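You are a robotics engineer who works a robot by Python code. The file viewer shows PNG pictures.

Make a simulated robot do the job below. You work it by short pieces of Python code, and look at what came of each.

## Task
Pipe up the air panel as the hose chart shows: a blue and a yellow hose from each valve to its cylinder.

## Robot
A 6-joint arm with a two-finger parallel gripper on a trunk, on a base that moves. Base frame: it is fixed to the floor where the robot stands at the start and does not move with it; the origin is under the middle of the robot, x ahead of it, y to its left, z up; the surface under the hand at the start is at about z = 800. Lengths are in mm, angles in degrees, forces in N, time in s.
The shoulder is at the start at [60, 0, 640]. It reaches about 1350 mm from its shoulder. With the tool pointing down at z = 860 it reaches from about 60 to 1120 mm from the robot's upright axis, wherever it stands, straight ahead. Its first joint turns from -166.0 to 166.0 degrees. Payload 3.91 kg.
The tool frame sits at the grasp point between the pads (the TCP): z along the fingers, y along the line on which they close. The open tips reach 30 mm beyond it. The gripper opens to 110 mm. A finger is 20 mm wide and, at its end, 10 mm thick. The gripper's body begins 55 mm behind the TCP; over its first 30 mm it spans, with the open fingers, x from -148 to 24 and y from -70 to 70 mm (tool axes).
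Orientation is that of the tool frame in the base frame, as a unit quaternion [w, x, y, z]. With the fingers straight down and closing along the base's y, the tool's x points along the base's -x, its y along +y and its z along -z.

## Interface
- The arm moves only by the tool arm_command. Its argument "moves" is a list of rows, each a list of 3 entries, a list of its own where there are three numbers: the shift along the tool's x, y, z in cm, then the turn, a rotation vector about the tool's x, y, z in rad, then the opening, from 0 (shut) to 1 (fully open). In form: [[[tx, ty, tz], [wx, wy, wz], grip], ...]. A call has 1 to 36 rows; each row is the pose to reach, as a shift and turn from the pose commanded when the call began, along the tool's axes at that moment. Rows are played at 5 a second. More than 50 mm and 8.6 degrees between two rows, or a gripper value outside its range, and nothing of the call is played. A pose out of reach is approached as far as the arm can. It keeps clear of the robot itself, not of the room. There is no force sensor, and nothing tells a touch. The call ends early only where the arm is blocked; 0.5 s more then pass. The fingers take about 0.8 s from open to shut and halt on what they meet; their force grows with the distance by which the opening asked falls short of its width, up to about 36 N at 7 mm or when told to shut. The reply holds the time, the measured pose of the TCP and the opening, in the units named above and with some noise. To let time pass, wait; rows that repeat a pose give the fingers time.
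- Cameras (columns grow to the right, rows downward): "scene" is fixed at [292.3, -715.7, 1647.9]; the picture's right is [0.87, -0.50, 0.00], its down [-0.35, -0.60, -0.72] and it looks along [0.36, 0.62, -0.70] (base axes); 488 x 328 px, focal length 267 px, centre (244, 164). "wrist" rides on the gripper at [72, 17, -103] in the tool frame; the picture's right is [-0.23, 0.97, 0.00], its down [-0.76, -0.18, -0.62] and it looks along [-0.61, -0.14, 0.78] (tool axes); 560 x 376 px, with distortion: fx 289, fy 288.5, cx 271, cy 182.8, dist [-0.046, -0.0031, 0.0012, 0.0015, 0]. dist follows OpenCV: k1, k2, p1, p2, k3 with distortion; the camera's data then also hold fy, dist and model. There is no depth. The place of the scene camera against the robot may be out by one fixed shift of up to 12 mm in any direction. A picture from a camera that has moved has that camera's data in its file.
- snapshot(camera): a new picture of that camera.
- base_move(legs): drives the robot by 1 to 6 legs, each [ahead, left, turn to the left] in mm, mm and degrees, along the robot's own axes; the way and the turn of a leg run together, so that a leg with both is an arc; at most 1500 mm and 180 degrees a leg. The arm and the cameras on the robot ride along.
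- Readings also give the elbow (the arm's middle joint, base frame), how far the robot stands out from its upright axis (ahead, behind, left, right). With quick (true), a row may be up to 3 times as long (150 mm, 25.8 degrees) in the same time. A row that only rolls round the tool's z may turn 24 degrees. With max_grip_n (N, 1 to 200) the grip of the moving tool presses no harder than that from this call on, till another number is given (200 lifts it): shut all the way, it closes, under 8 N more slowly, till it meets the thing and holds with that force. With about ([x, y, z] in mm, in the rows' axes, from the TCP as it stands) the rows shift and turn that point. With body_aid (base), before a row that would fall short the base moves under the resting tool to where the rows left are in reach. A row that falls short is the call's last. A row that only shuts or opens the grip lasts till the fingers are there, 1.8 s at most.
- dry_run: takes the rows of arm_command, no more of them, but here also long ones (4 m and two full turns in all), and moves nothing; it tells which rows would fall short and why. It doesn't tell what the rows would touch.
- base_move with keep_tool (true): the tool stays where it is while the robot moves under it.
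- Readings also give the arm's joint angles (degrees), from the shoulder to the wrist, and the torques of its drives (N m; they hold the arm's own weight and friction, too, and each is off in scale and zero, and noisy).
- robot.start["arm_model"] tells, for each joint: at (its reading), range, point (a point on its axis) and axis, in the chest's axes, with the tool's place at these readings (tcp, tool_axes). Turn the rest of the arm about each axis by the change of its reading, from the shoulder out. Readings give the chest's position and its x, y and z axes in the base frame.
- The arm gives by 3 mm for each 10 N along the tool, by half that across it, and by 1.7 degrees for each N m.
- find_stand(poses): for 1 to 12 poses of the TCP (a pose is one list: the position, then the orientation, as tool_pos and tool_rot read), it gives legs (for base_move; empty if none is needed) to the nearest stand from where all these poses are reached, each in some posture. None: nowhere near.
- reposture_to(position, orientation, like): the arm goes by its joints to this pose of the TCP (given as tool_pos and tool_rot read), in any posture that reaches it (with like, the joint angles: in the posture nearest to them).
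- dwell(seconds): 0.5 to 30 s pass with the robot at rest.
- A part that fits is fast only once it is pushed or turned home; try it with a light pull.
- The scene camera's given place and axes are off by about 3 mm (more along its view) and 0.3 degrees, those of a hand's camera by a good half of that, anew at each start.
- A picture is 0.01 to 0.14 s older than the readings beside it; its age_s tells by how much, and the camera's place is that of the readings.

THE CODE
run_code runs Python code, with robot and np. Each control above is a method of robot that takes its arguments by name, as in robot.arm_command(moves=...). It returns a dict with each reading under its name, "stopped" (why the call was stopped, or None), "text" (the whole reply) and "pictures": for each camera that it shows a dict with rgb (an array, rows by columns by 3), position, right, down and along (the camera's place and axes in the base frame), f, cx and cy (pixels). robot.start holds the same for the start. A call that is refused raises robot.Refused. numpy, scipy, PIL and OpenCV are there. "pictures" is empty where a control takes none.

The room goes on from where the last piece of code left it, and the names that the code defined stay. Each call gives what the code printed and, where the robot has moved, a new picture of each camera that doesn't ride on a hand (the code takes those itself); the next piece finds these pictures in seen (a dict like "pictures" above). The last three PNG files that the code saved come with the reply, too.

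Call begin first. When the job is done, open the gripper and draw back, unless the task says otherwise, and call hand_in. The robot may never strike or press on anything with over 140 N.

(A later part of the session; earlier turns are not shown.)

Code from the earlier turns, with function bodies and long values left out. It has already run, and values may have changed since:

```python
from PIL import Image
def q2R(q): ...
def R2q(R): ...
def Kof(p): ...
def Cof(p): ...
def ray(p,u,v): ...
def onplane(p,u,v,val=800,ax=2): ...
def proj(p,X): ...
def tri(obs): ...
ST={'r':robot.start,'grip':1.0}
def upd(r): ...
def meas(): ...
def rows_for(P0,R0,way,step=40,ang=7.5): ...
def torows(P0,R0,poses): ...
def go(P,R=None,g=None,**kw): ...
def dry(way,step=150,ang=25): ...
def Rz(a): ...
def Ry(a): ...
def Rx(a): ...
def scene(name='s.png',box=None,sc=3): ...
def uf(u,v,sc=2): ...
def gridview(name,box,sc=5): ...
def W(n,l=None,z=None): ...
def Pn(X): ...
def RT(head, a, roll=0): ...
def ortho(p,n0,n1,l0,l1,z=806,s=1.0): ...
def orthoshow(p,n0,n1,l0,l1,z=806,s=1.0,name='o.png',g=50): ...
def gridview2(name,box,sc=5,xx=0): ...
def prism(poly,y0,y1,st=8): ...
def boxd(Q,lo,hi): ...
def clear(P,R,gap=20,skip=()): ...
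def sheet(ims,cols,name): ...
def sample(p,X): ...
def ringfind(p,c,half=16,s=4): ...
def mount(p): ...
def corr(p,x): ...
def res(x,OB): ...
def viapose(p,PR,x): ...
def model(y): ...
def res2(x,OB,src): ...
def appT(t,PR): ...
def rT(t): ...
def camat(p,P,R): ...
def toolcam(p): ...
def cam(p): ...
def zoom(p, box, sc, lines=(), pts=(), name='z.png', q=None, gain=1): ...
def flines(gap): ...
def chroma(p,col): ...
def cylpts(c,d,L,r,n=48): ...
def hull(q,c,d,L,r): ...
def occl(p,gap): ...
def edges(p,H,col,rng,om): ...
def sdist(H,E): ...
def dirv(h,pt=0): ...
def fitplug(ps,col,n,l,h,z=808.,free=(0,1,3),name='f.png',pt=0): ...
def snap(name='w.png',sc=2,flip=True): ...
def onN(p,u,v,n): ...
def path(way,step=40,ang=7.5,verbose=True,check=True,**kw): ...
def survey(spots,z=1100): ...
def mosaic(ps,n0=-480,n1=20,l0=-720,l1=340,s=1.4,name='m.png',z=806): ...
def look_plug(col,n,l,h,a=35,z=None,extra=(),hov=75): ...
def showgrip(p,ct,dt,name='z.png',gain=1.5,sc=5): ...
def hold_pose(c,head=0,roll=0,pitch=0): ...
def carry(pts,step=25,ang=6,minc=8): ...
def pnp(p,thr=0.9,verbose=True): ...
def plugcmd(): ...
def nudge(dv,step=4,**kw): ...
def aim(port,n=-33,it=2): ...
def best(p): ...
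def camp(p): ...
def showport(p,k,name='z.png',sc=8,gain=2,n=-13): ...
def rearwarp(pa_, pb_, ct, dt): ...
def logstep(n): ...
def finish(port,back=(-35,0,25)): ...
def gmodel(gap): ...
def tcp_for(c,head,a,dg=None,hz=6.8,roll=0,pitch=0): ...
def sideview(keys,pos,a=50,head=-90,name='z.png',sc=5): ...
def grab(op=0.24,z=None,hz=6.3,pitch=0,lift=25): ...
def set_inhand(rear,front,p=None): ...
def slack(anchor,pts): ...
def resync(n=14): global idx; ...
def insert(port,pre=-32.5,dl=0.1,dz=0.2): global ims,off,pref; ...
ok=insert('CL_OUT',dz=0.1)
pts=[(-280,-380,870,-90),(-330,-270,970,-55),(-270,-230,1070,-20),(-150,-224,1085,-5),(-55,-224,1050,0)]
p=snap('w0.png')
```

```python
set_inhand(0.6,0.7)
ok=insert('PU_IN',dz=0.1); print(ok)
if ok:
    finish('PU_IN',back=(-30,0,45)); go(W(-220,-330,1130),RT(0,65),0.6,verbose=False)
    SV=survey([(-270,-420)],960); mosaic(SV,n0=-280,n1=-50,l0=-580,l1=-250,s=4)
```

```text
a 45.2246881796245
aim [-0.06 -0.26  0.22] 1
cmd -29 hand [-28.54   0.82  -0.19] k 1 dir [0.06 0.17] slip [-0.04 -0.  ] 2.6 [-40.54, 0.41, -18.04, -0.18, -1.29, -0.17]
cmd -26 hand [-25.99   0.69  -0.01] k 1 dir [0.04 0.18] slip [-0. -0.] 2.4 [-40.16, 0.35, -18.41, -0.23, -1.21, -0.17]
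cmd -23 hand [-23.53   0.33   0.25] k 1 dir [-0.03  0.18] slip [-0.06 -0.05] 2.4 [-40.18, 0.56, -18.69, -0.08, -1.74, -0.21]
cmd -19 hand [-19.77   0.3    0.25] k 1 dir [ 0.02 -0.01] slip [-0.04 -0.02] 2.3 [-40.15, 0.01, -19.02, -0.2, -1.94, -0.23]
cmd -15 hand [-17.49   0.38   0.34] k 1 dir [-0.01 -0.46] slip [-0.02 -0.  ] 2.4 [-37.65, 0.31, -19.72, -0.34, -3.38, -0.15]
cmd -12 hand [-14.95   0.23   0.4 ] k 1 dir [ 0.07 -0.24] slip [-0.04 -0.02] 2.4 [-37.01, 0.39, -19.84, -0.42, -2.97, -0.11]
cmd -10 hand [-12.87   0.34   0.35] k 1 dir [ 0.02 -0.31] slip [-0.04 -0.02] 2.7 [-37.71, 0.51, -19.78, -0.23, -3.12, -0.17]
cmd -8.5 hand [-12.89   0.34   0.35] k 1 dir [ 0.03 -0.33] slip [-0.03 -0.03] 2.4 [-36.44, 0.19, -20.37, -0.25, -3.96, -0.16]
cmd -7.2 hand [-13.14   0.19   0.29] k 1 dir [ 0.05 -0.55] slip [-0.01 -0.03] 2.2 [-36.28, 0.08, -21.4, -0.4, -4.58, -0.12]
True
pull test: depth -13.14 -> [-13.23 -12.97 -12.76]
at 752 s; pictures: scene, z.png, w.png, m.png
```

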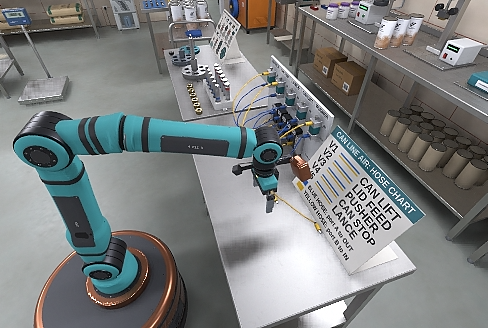

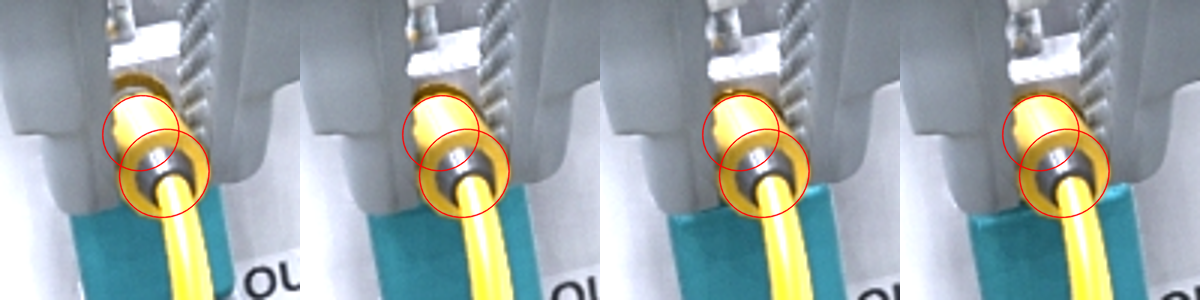

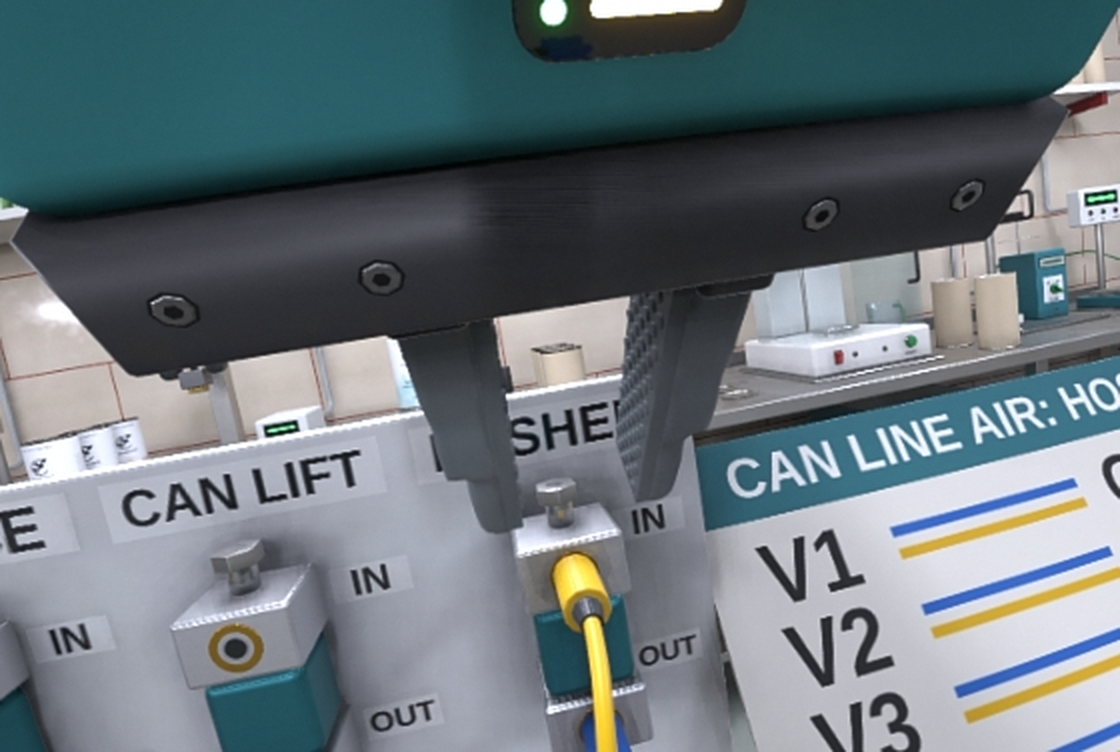

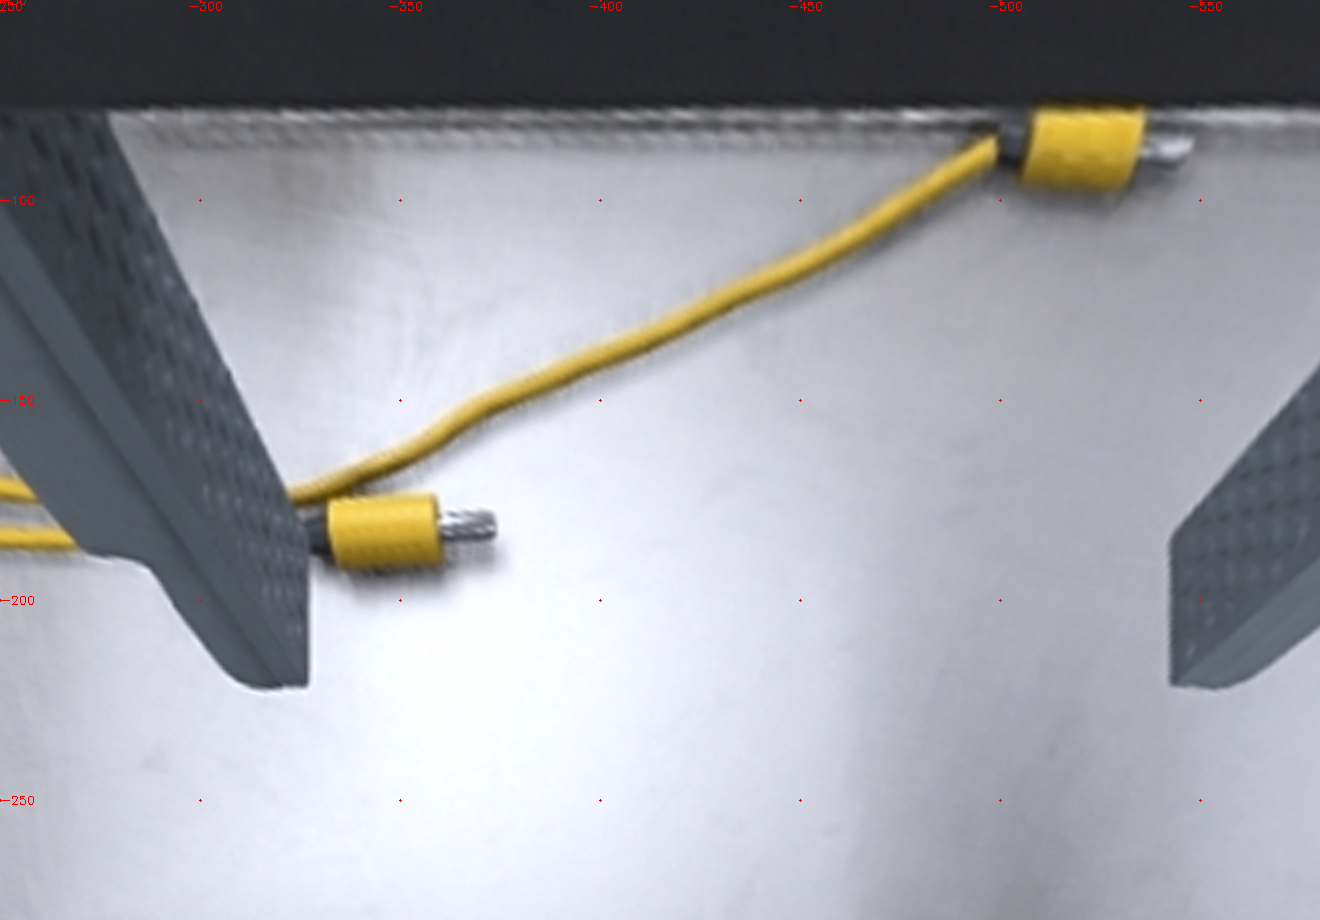

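```python
P,R,_,_=tcp_for([-119,-440,807.6],-85,75,dg=30*np.cos(np.radians(75)),hz=6.8); print(clear(P,R,26),clear(P+[0,0,100],R,26)); resync()
path([(W(-200,-430,980),RT(-70,75),0.25),(P+[0,0,40],R,0.25)]); p=snap('w.png')
orthoshow(cam(p),-200,-60,-540,-380,z=802.5,s=5,name='o.png',g=10);
```

```text
[(0.8, 'tips', 'table'), (11.6, 'tips', 'chart'), (16.9, 'body', 'chart'), (20.9, 'fing', 'chart'), (29.8, 'fing', 'table')] [(58.6, 'tips', 'chart'), (64.6, 'body', 'chart'), (68.6, 'fing', 'chart'), (93.7, 'copper', 'chart'), (99.1, 'cam', 'PU_OUT')]
resync 13 [-0.61 -0.04  0.04]
t 754.8 pos [-119.47 -433.54  871.1 ] err [ 0.2  -1.28 -1.27] rerr [-0.07  0.34  0.18] gap 27.4 J [18.7, 17.3, 0.0, 90.0, -15.3, 70.0, 83.5]
at 755 s; pictures: scene, w.png, o.png
```

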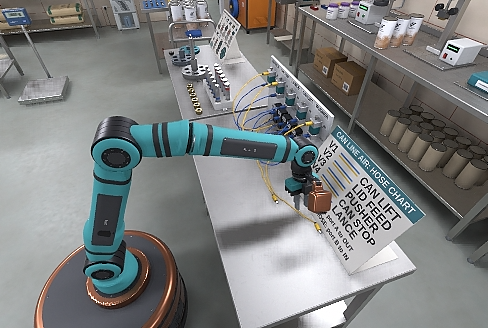

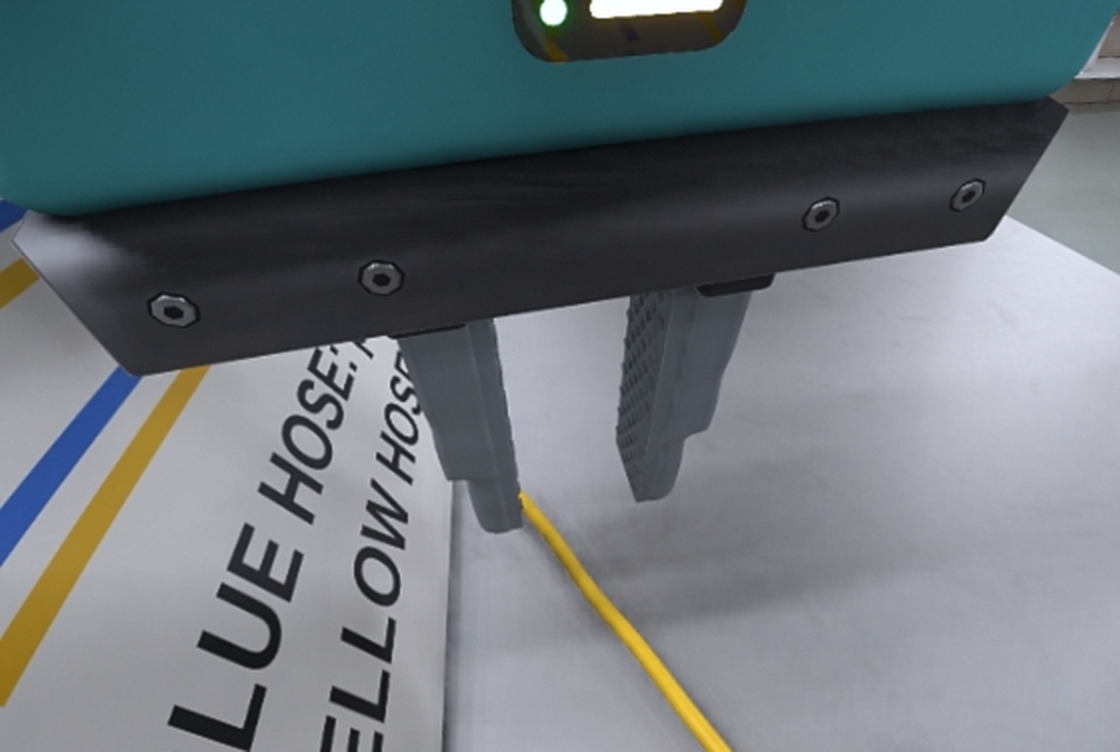

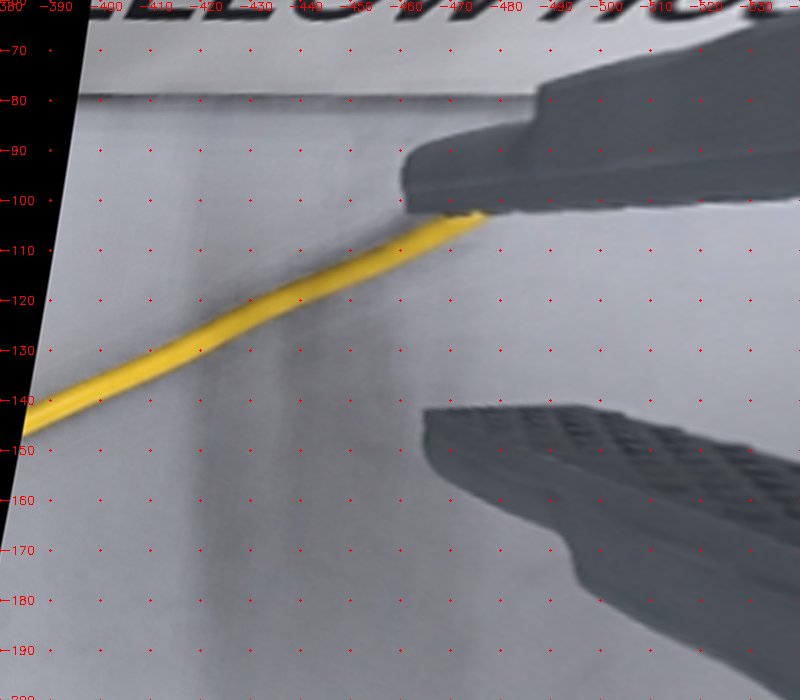

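```python
go(P+[0,0,0.8],R,step=10); go(P+[0,0,0.8],R,0.035); p=snap('w0.png')
P2,R2,_,_=tcp_for([-178,-440,807.6],-100,75,dg=30*np.cos(np.radians(75)),hz=6.8)
path([(P+[0,0,4],R),(P2+[0,0,4],R2),(P2+[0,0,1.2],R2)],step=8,ang=3); p=snap('w1.png')
go(P2+[0,0,1.2],R2,0.25); go(P2+[0,0,90],R2,step=20); ps=scene('s.png',(230,150,350,260),7)
```

```text
t 756.2 pos [-119.71 -431.96  833.7 ] err [-0.03  0.31  0.53] rerr [-0.25  0.2   0.12] gap 27.4 J [18.7, 18.2, 0.0, 92.9, -15.8, 66.3, 84.6]
t 757.1 pos [-119.73 -432.37  833.2 ] err [-0.05 -0.1   0.03] rerr [-0.17  0.28  0.11] gap 4.1 J [18.7, 18.2, 0.0, 92.8, -15.7, 66.3, 84.5]
t 759.7 pos [-177.47 -433.51  833.  ] err [-0.82 -1.15 -0.57] rerr [0.01 0.18 0.09] gap 4.1 J [19.1, 14.3, 0.0, 98.4, -15.9, 68.6, 99.1]
t 760.2 pos [-177.09 -432.91  832.6 ] err [-0.44 -0.56 -0.97] rerr [0.08 0.08 0.09] gap 27.2 J [19.1, 14.4, 0.0, 98.4, -15.9, 68.7, 99.1]
t 761.6 pos [-174.34 -432.83  921.9 ] err [ 2.31 -0.48 -0.47] rerr [0.01 0.18 0.09] gap 27.2 J [19.1, 12.4, 0.0, 91.4, -15.1, 77.2, 96.5]
at 762 s; pictures: scene, w0.png, w1.png, s.png
```

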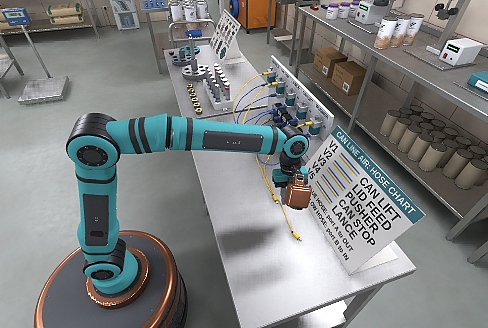

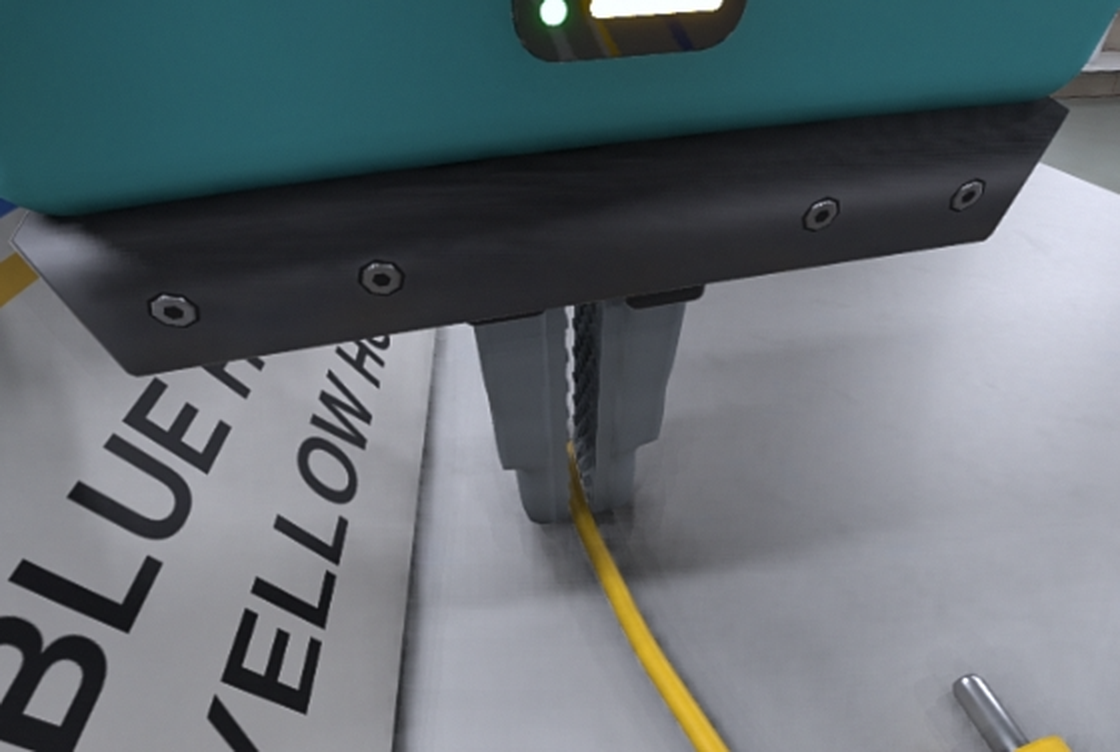

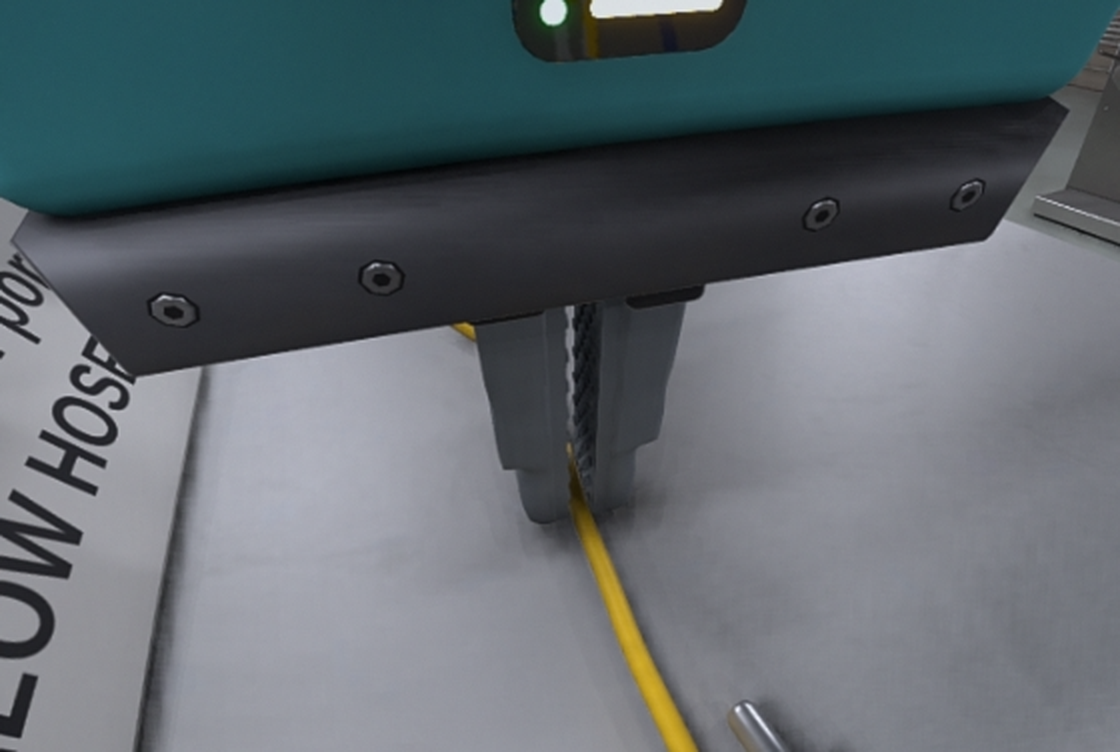

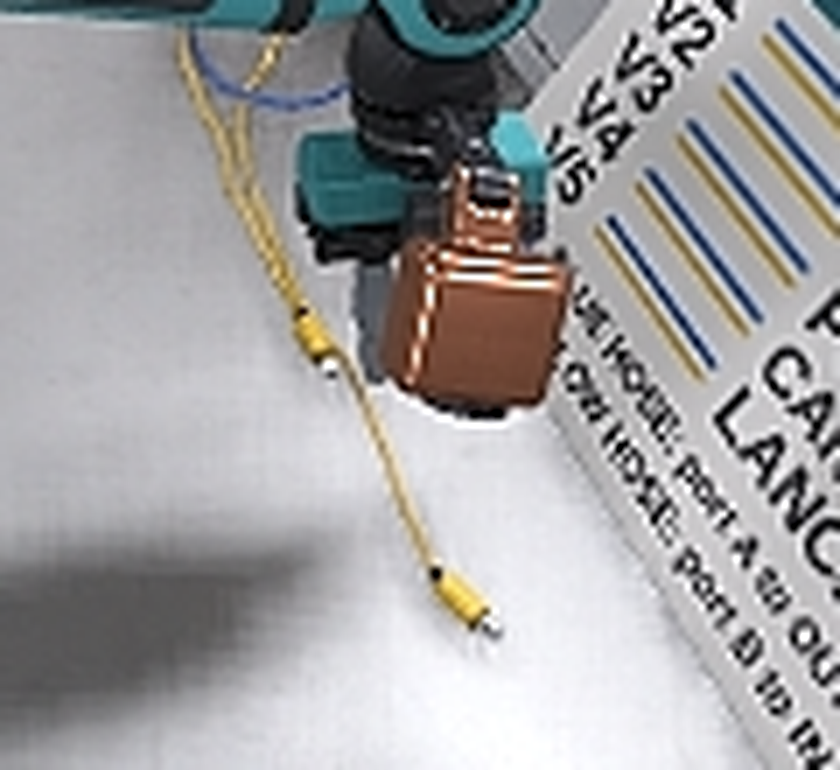

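```python
c=Pn(onplane(ps,230+462/7-.5,150+597/7-.5,807.5)); a_=Pn(onplane(ps,230+436/7-.5,150+572/7-.5,807.5)); b_=Pn(onplane(ps,230+492/7-.5,150+626/7-.5,807.5)); h=np.degrees(np.arctan2(b_[1]-a_[1],b_[0]-a_[0])); print(c,h)
x=look_plug('y',c[0]-3,c[1]+2,h,a=45)
```

```text
[-173.32 -520.91  807.5 ] -69.9575700432739
plug [-177.9  -525.41  807.5   -70.48    0.     25.5     7.2 ] n [66] mad 0.17
[(0.7, 'tips', 'table'), (21.9, 'fing', 'table'), (38.2, 'cam', 'table'), (50.9, 'body', 'table'), (69.8, 'tips', 'chart')]
plug [-177.64 -525.55  807.45  -70.61    0.     25.5     7.2 ] n [67, 78] mad 0.26
at 764 s; pictures: scene, w.png, f.png
```

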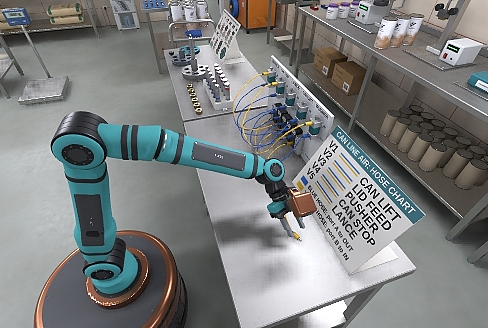

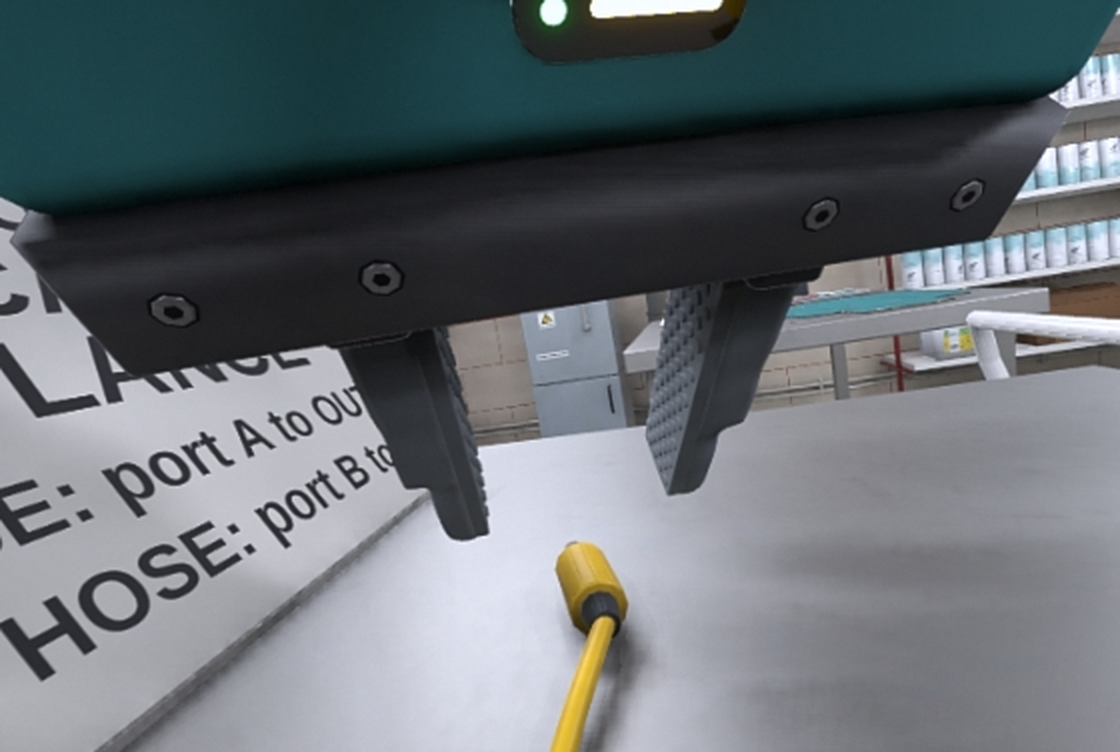

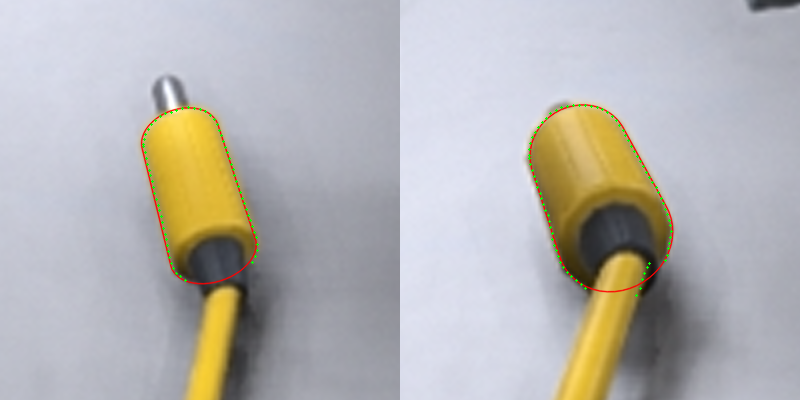

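```python
grab(z=807.5)
pts=[(-190,-480,900,-70),(-290,-350,970,-60),(-370,-190,1000,-40),(-340,-60,1070,-20),(-220,-10,1110,-8),(-110,0,1080,0),(-55,0,1050,0)]; slack('V5B',pts)
carry(pts[:4],step=20); ps=scene('s0.png',(210,80,330,250),6); Image.open('z.png').save('z0.png')
carry(pts[4:],step=20); p=snap('w0.png'); pnp(p)
```

```text
t 766.2 pos [-184.22 -507.88  829.  ] err [-0.19 -0.51 -0.48] rerr [-0.07  0.18  0.21] gap 26.0 J [19.0, 10.5, 0.0, 109.8, -54.4, 50.9, 96.7]
t 766.7 pos [-185.57 -508.27  828.8 ] err [-1.53 -0.9  -0.68] rerr [-0.07  0.18  0.21] gap 13.3 J [18.9, 10.5, 0.0, 109.9, -54.4, 50.9, 96.8]
in-hand shift axial 0.36 up 0.52
dist [409, 372, 374, 374, 327, 256, 219]
t 774.9 pos [-360.11  -53.66 1090.3 ] err [-1.64 -0.38 -1.17] rerr [-0.    0.37  0.29] gap 13.4 J [-24.8, -11.1, 0.0, 105.1, -40.8, 64.3, 68.3]
t 778.8 pos [ -74.79   -0.13 1071.6 ] err [-0.14 -0.13  0.13] rerr [ 0.13 -0.08  0.15] gap 13.4 J [-11.9, 12.0, 0.0, 81.8, -23.9, 46.0, 34.6]
pnp ['CL_IN'] [-0.06 -0.03 -0.12  0.01  0.   -0.  ] rms 0.01 plug [ -55.24    0.2  1049.78] dir deg [-0.09  0.04]
at 779 s; pictures: scene, s0.png, z0.png, w0.png
```

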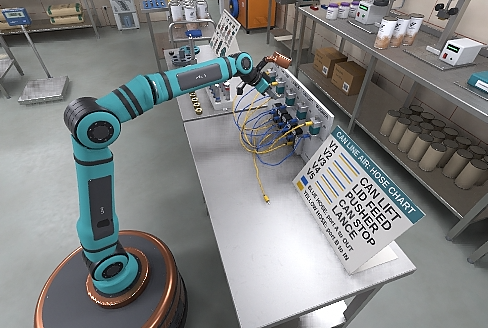

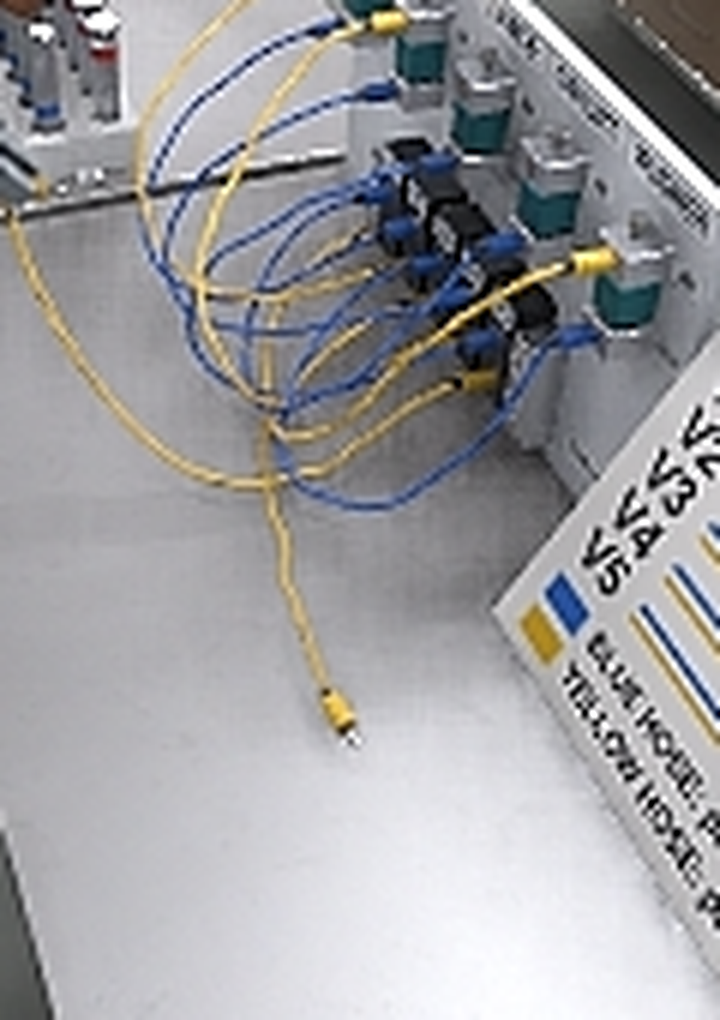

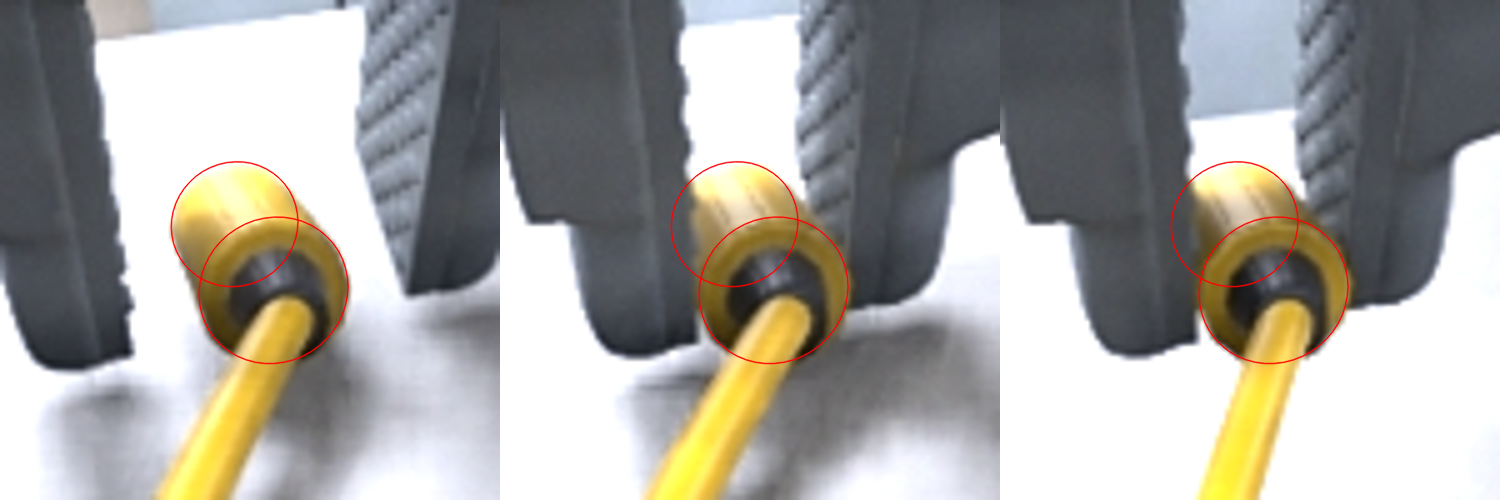

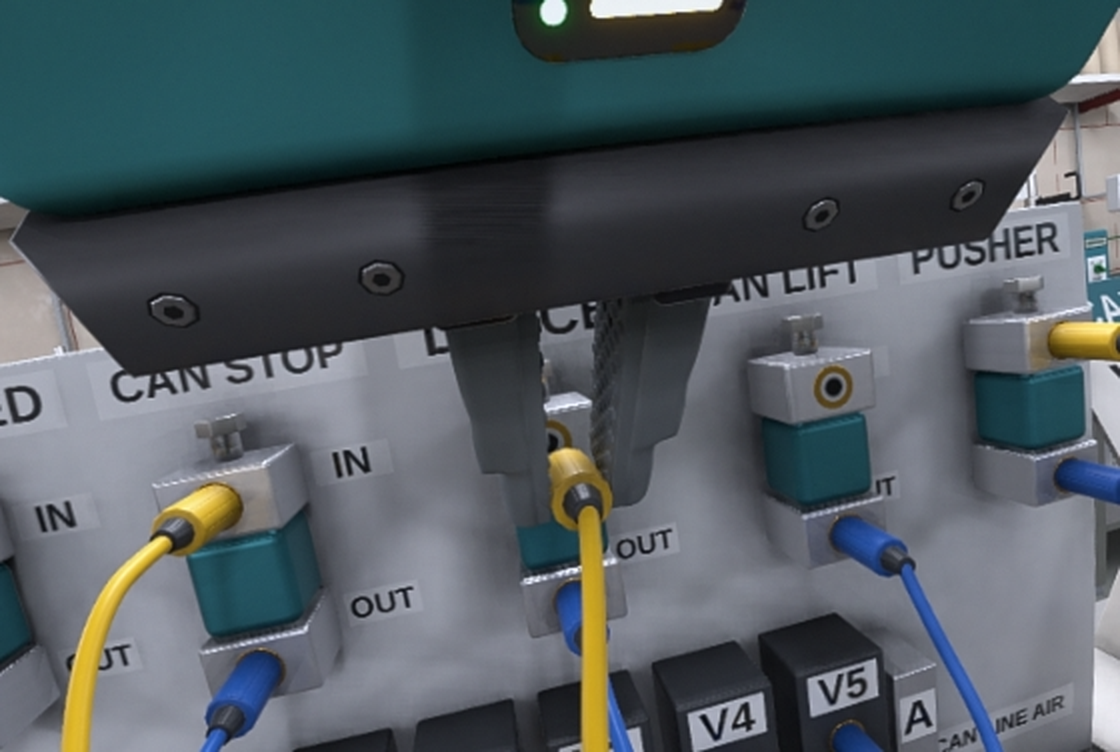

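```python
ok=insert('LA_IN',dz=0.3); print(ok)
if ok:
    finish('LA_IN',back=(-30,0,45)); go(W(-260,-150,1180),RT(0,65),0.6,verbose=False)
    SV=survey([(-370,-280)],1020); mosaic(SV,n0=-380,n1=-50,l0=-480,l1=-50,s=2.5)
```

```text
aim [-0.14  0.28 -0.14] 1
cmd -29 hand [-28.92  -0.2    0.59] k 1 dir [-0.15  0.08] slip [-0.01 -0.  ] 0.9 [-46.59, 0.29, -18.21, -0.54, -1.12, -0.18]
cmd -26 hand [-26.22   0.09   0.79] k 1 dir [-0.08  0.07] slip [-0.01  0.  ] 1.5 [-46.29, 0.65, -17.78, -0.48, -0.99, -0.15]
cmd -23 hand [-23.1   -0.03  -0.08] k 1 dir [ 0.02 -0.04] slip [ 0.06 -0.1 ] 3.4 [-47.72, 0.22, -19.13, -0.89, -1.36, -0.16]
cmd -19 hand [-20.41  -0.26  -0.13] k 1 dir [ 0.04 -0.21] slip [ 0.01 -0.07] 2.6 [-47.24, 0.1, -19.59, -1.16, -1.79, -0.11]
cmd -15 hand [-17.73   0.12   0.04] k 1 dir [ 0.04 -0.25] slip [ 0.01 -0.06] 2.4 [-46.57, 0.39, -19.19, -1.13, -2.07, -0.15]
cmd -12 hand [-15.79   0.13   0.02] k 1 dir [-0.19 -0.58] slip [ 0.02 -0.05] 2.6 [-44.94, 0.14, -20.21, -1.29, -2.96, -0.17]
cmd -10 hand [-13.48   0.49   0.27] k 1 dir [-0.06 -0.49] slip [ 0.   -0.07] 2.8 [-46.42, 0.05, -19.59, -1.37, -2.64, -0.09]
cmd -8.5 hand [-11.78   0.42   0.17] k 1 dir [-0.22 -0.48] slip [ 0.01 -0.07] 3.2 [-46.07, 0.28, -20.07, -1.19, -2.83, -0.24]
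cmd -7.2 hand [-12.01   0.5    0.15] k 1 dir [-0.13 -0.67] slip [-0.   -0.07] 3.3 [-44.67, 0.4, -21.58, -1.46, -3.99, -0.12]
cmd -6 hand [-11.42   0.16   0.19] k 1 dir [-0.21 -0.88] slip [-0.   -0.06] 3.2 [-43.96, 0.23, -22.86, -1.63, -5.32, -0.1]
cmd -5 hand [-11.45   0.19   0.18] k 1 dir [-0.24 -0.96] slip [-0.01 -0.07] 3.5 [-42.95, 0.26, -22.41, -1.6, -5.02, -0.13]
True
pull test: depth -11.45 -> [-11.25 -11.56 -11.58]
at 795 s; pictures: scene, z.png, w.png, m.png
```

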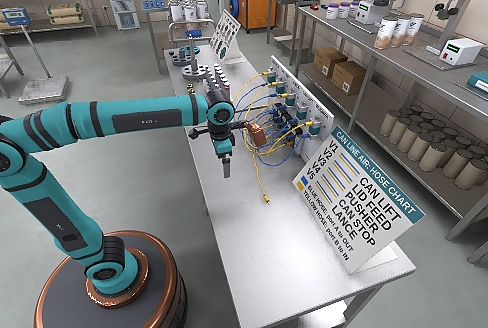

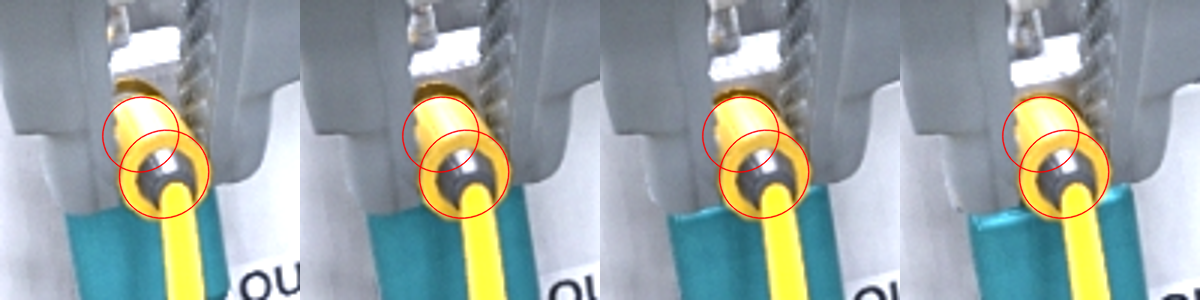

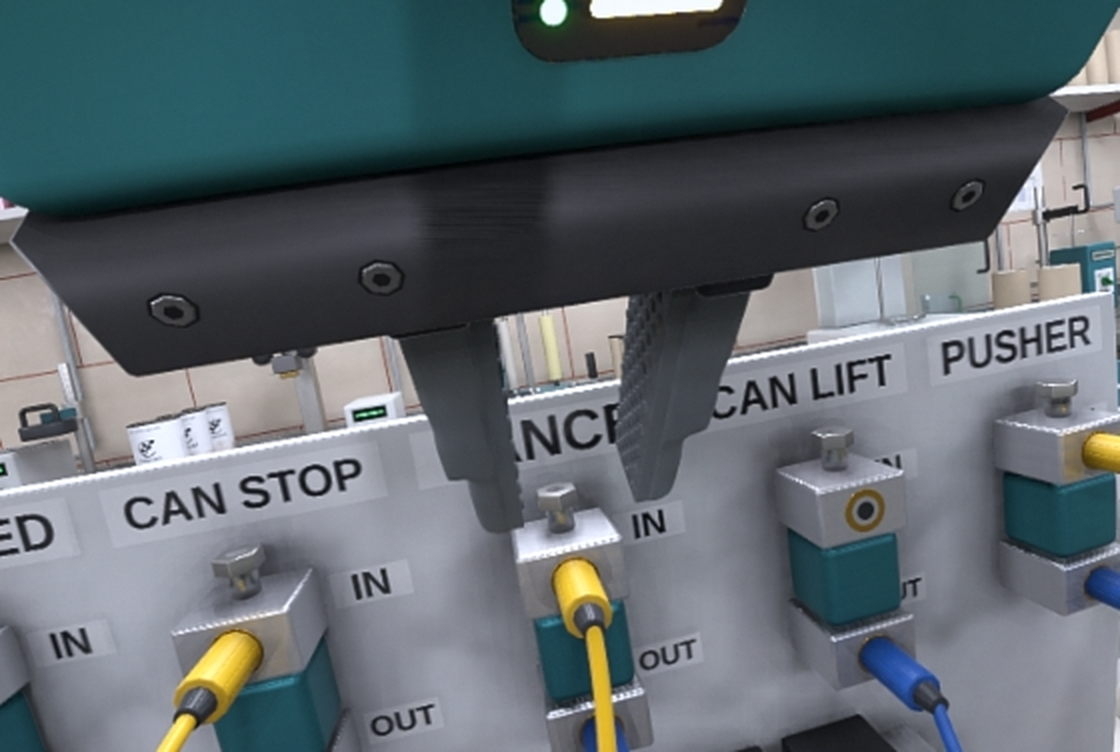

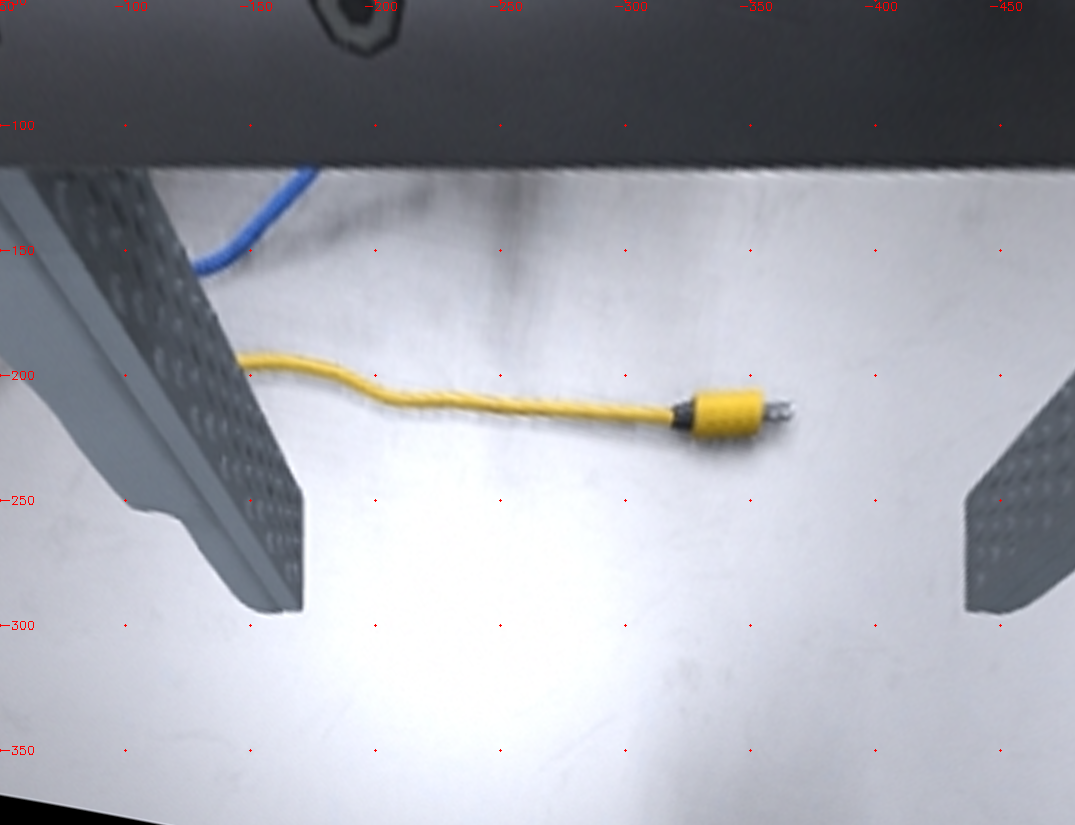

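```python
resync()
go(W(-260,-330,1000),RT(-85,68),0.6,verbose=False)
x=look_plug('y',-215,-341,-87,a=55); grab(z=807.6)
pts=[(-255,-305,850,-85),(-360,-170,890,-60),(-370,-70,970,-30),(-300,-70,1060,-12)]; slack('V1B',pts)
carry(pts,step=18); p=snap('w0.png'); print(ST['r']['joint torques']); ps=scene('s.png',(210,60,330,200),7)
```

```text
resync 14 [-0.59 -0.33 -0.34]
plug [-216.15 -337.98  807.5   -87.05    0.     25.5     7.2 ] n [70] mad 0.08
[(0.7, 'tips', 'table'), (25.3, 'fing', 'table'), (61.3, 'cam', 'table'), (62.3, 'body', 'table'), (94.8, 'body', 'chart')]
plug [-216.3  -336.77  808.99  -87.03    0.     25.5     7.2 ] n [70, 77] mad 0.27
t 801.7 pos [-216.8  -320.75  831.1 ] err [ 0.35 -0.35 -0.51] rerr [ 0.09 -0.1   0.02] gap 26.7 J [4.2, 10.5, 0.0, 107.0, -37.4, 70.3, 110.5]
t 802.3 pos [-216.86 -320.45  831.  ] err [ 0.28 -0.06 -0.61] rerr [0.13 0.08 0.08] gap 13.0 J [4.2, 10.5, 0.0, 107.0, -37.4, 70.3, 110.5]
in-hand shift axial -0.20 up 0.63
dist [464, 427, 394, 376]
t 809.8 pos [-316.39  -67.71 1084.6 ] err [-0.54 -1.07  1.22] rerr [ 0.09 -0.02 -0.17] gap 13.0 J [-17.1, -7.9, 0.0, 100.6, -25.3, 62.0, 48.1]
[0.46, -20.82, -0.11, -17.43, -0.69, -0.71, -0.14]
at 810 s; pictures: scene, z.png, w0.png, s.png
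```

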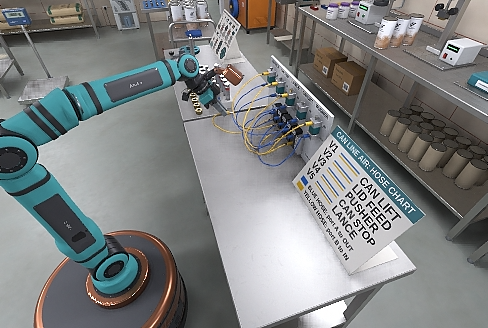

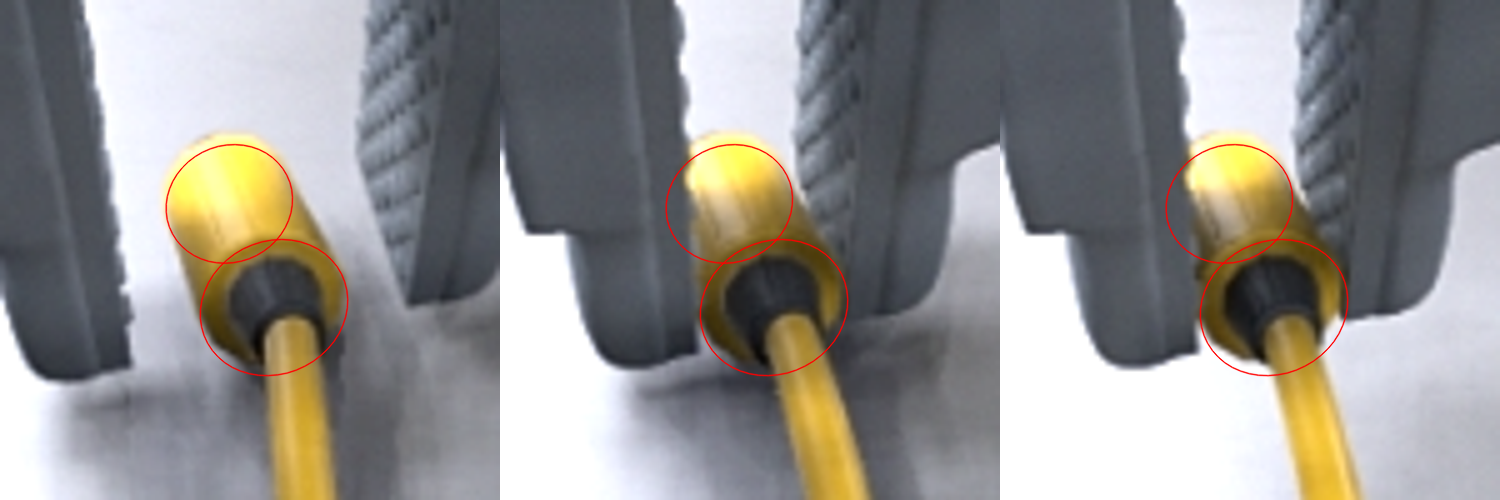

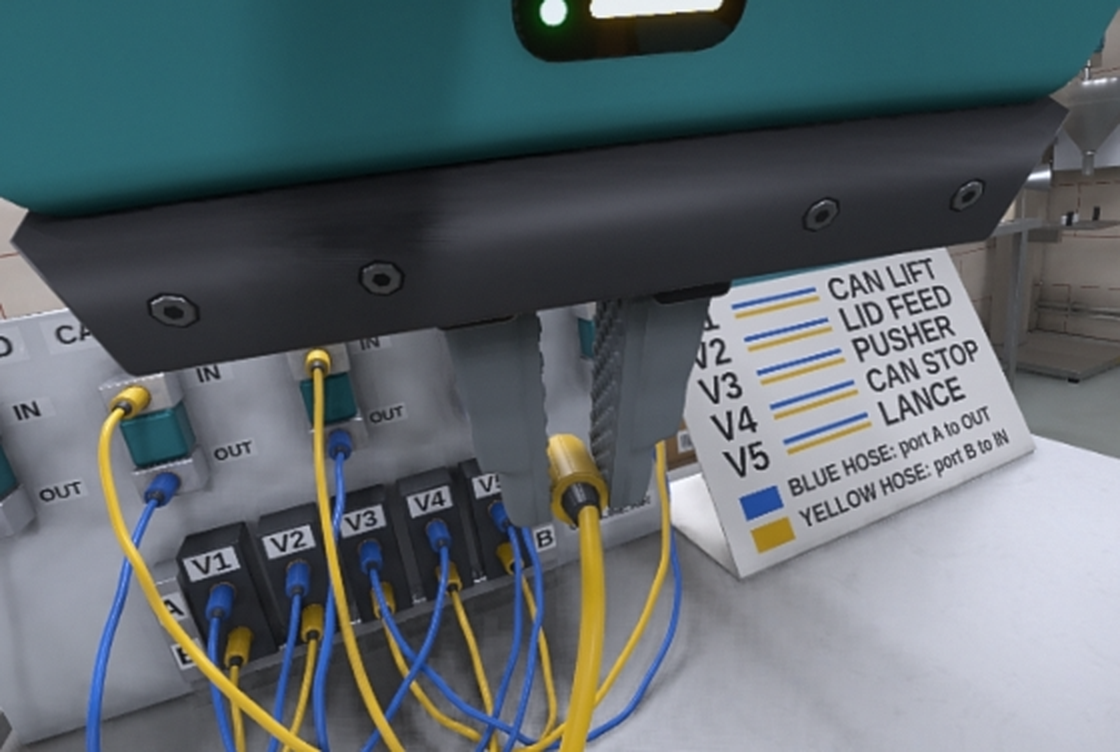

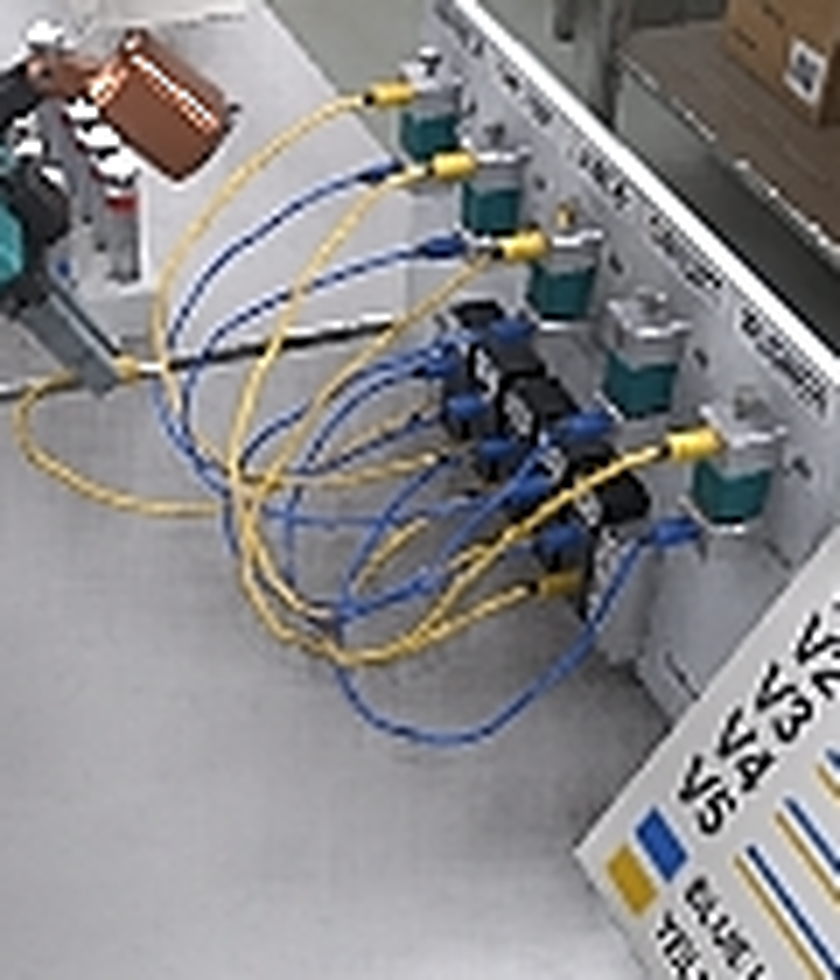

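```python
import inspect
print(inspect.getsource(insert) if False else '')
set_inhand(0.7,0.8)
carry([(-200,-100,1095,-5),(-110,-112,1075,0),(-55,-112,1050,0)],step=20)
p=snap('w0.png'); print(pnp(p))
```

```text
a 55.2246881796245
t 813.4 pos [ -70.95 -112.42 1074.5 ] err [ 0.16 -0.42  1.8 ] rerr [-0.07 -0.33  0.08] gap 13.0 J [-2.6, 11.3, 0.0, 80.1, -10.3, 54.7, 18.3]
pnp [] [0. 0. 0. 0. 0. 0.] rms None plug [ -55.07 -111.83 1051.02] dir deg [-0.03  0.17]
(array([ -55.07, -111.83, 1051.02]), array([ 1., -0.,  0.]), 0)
at 813 s; pictures: scene, z.png, w0.png
```

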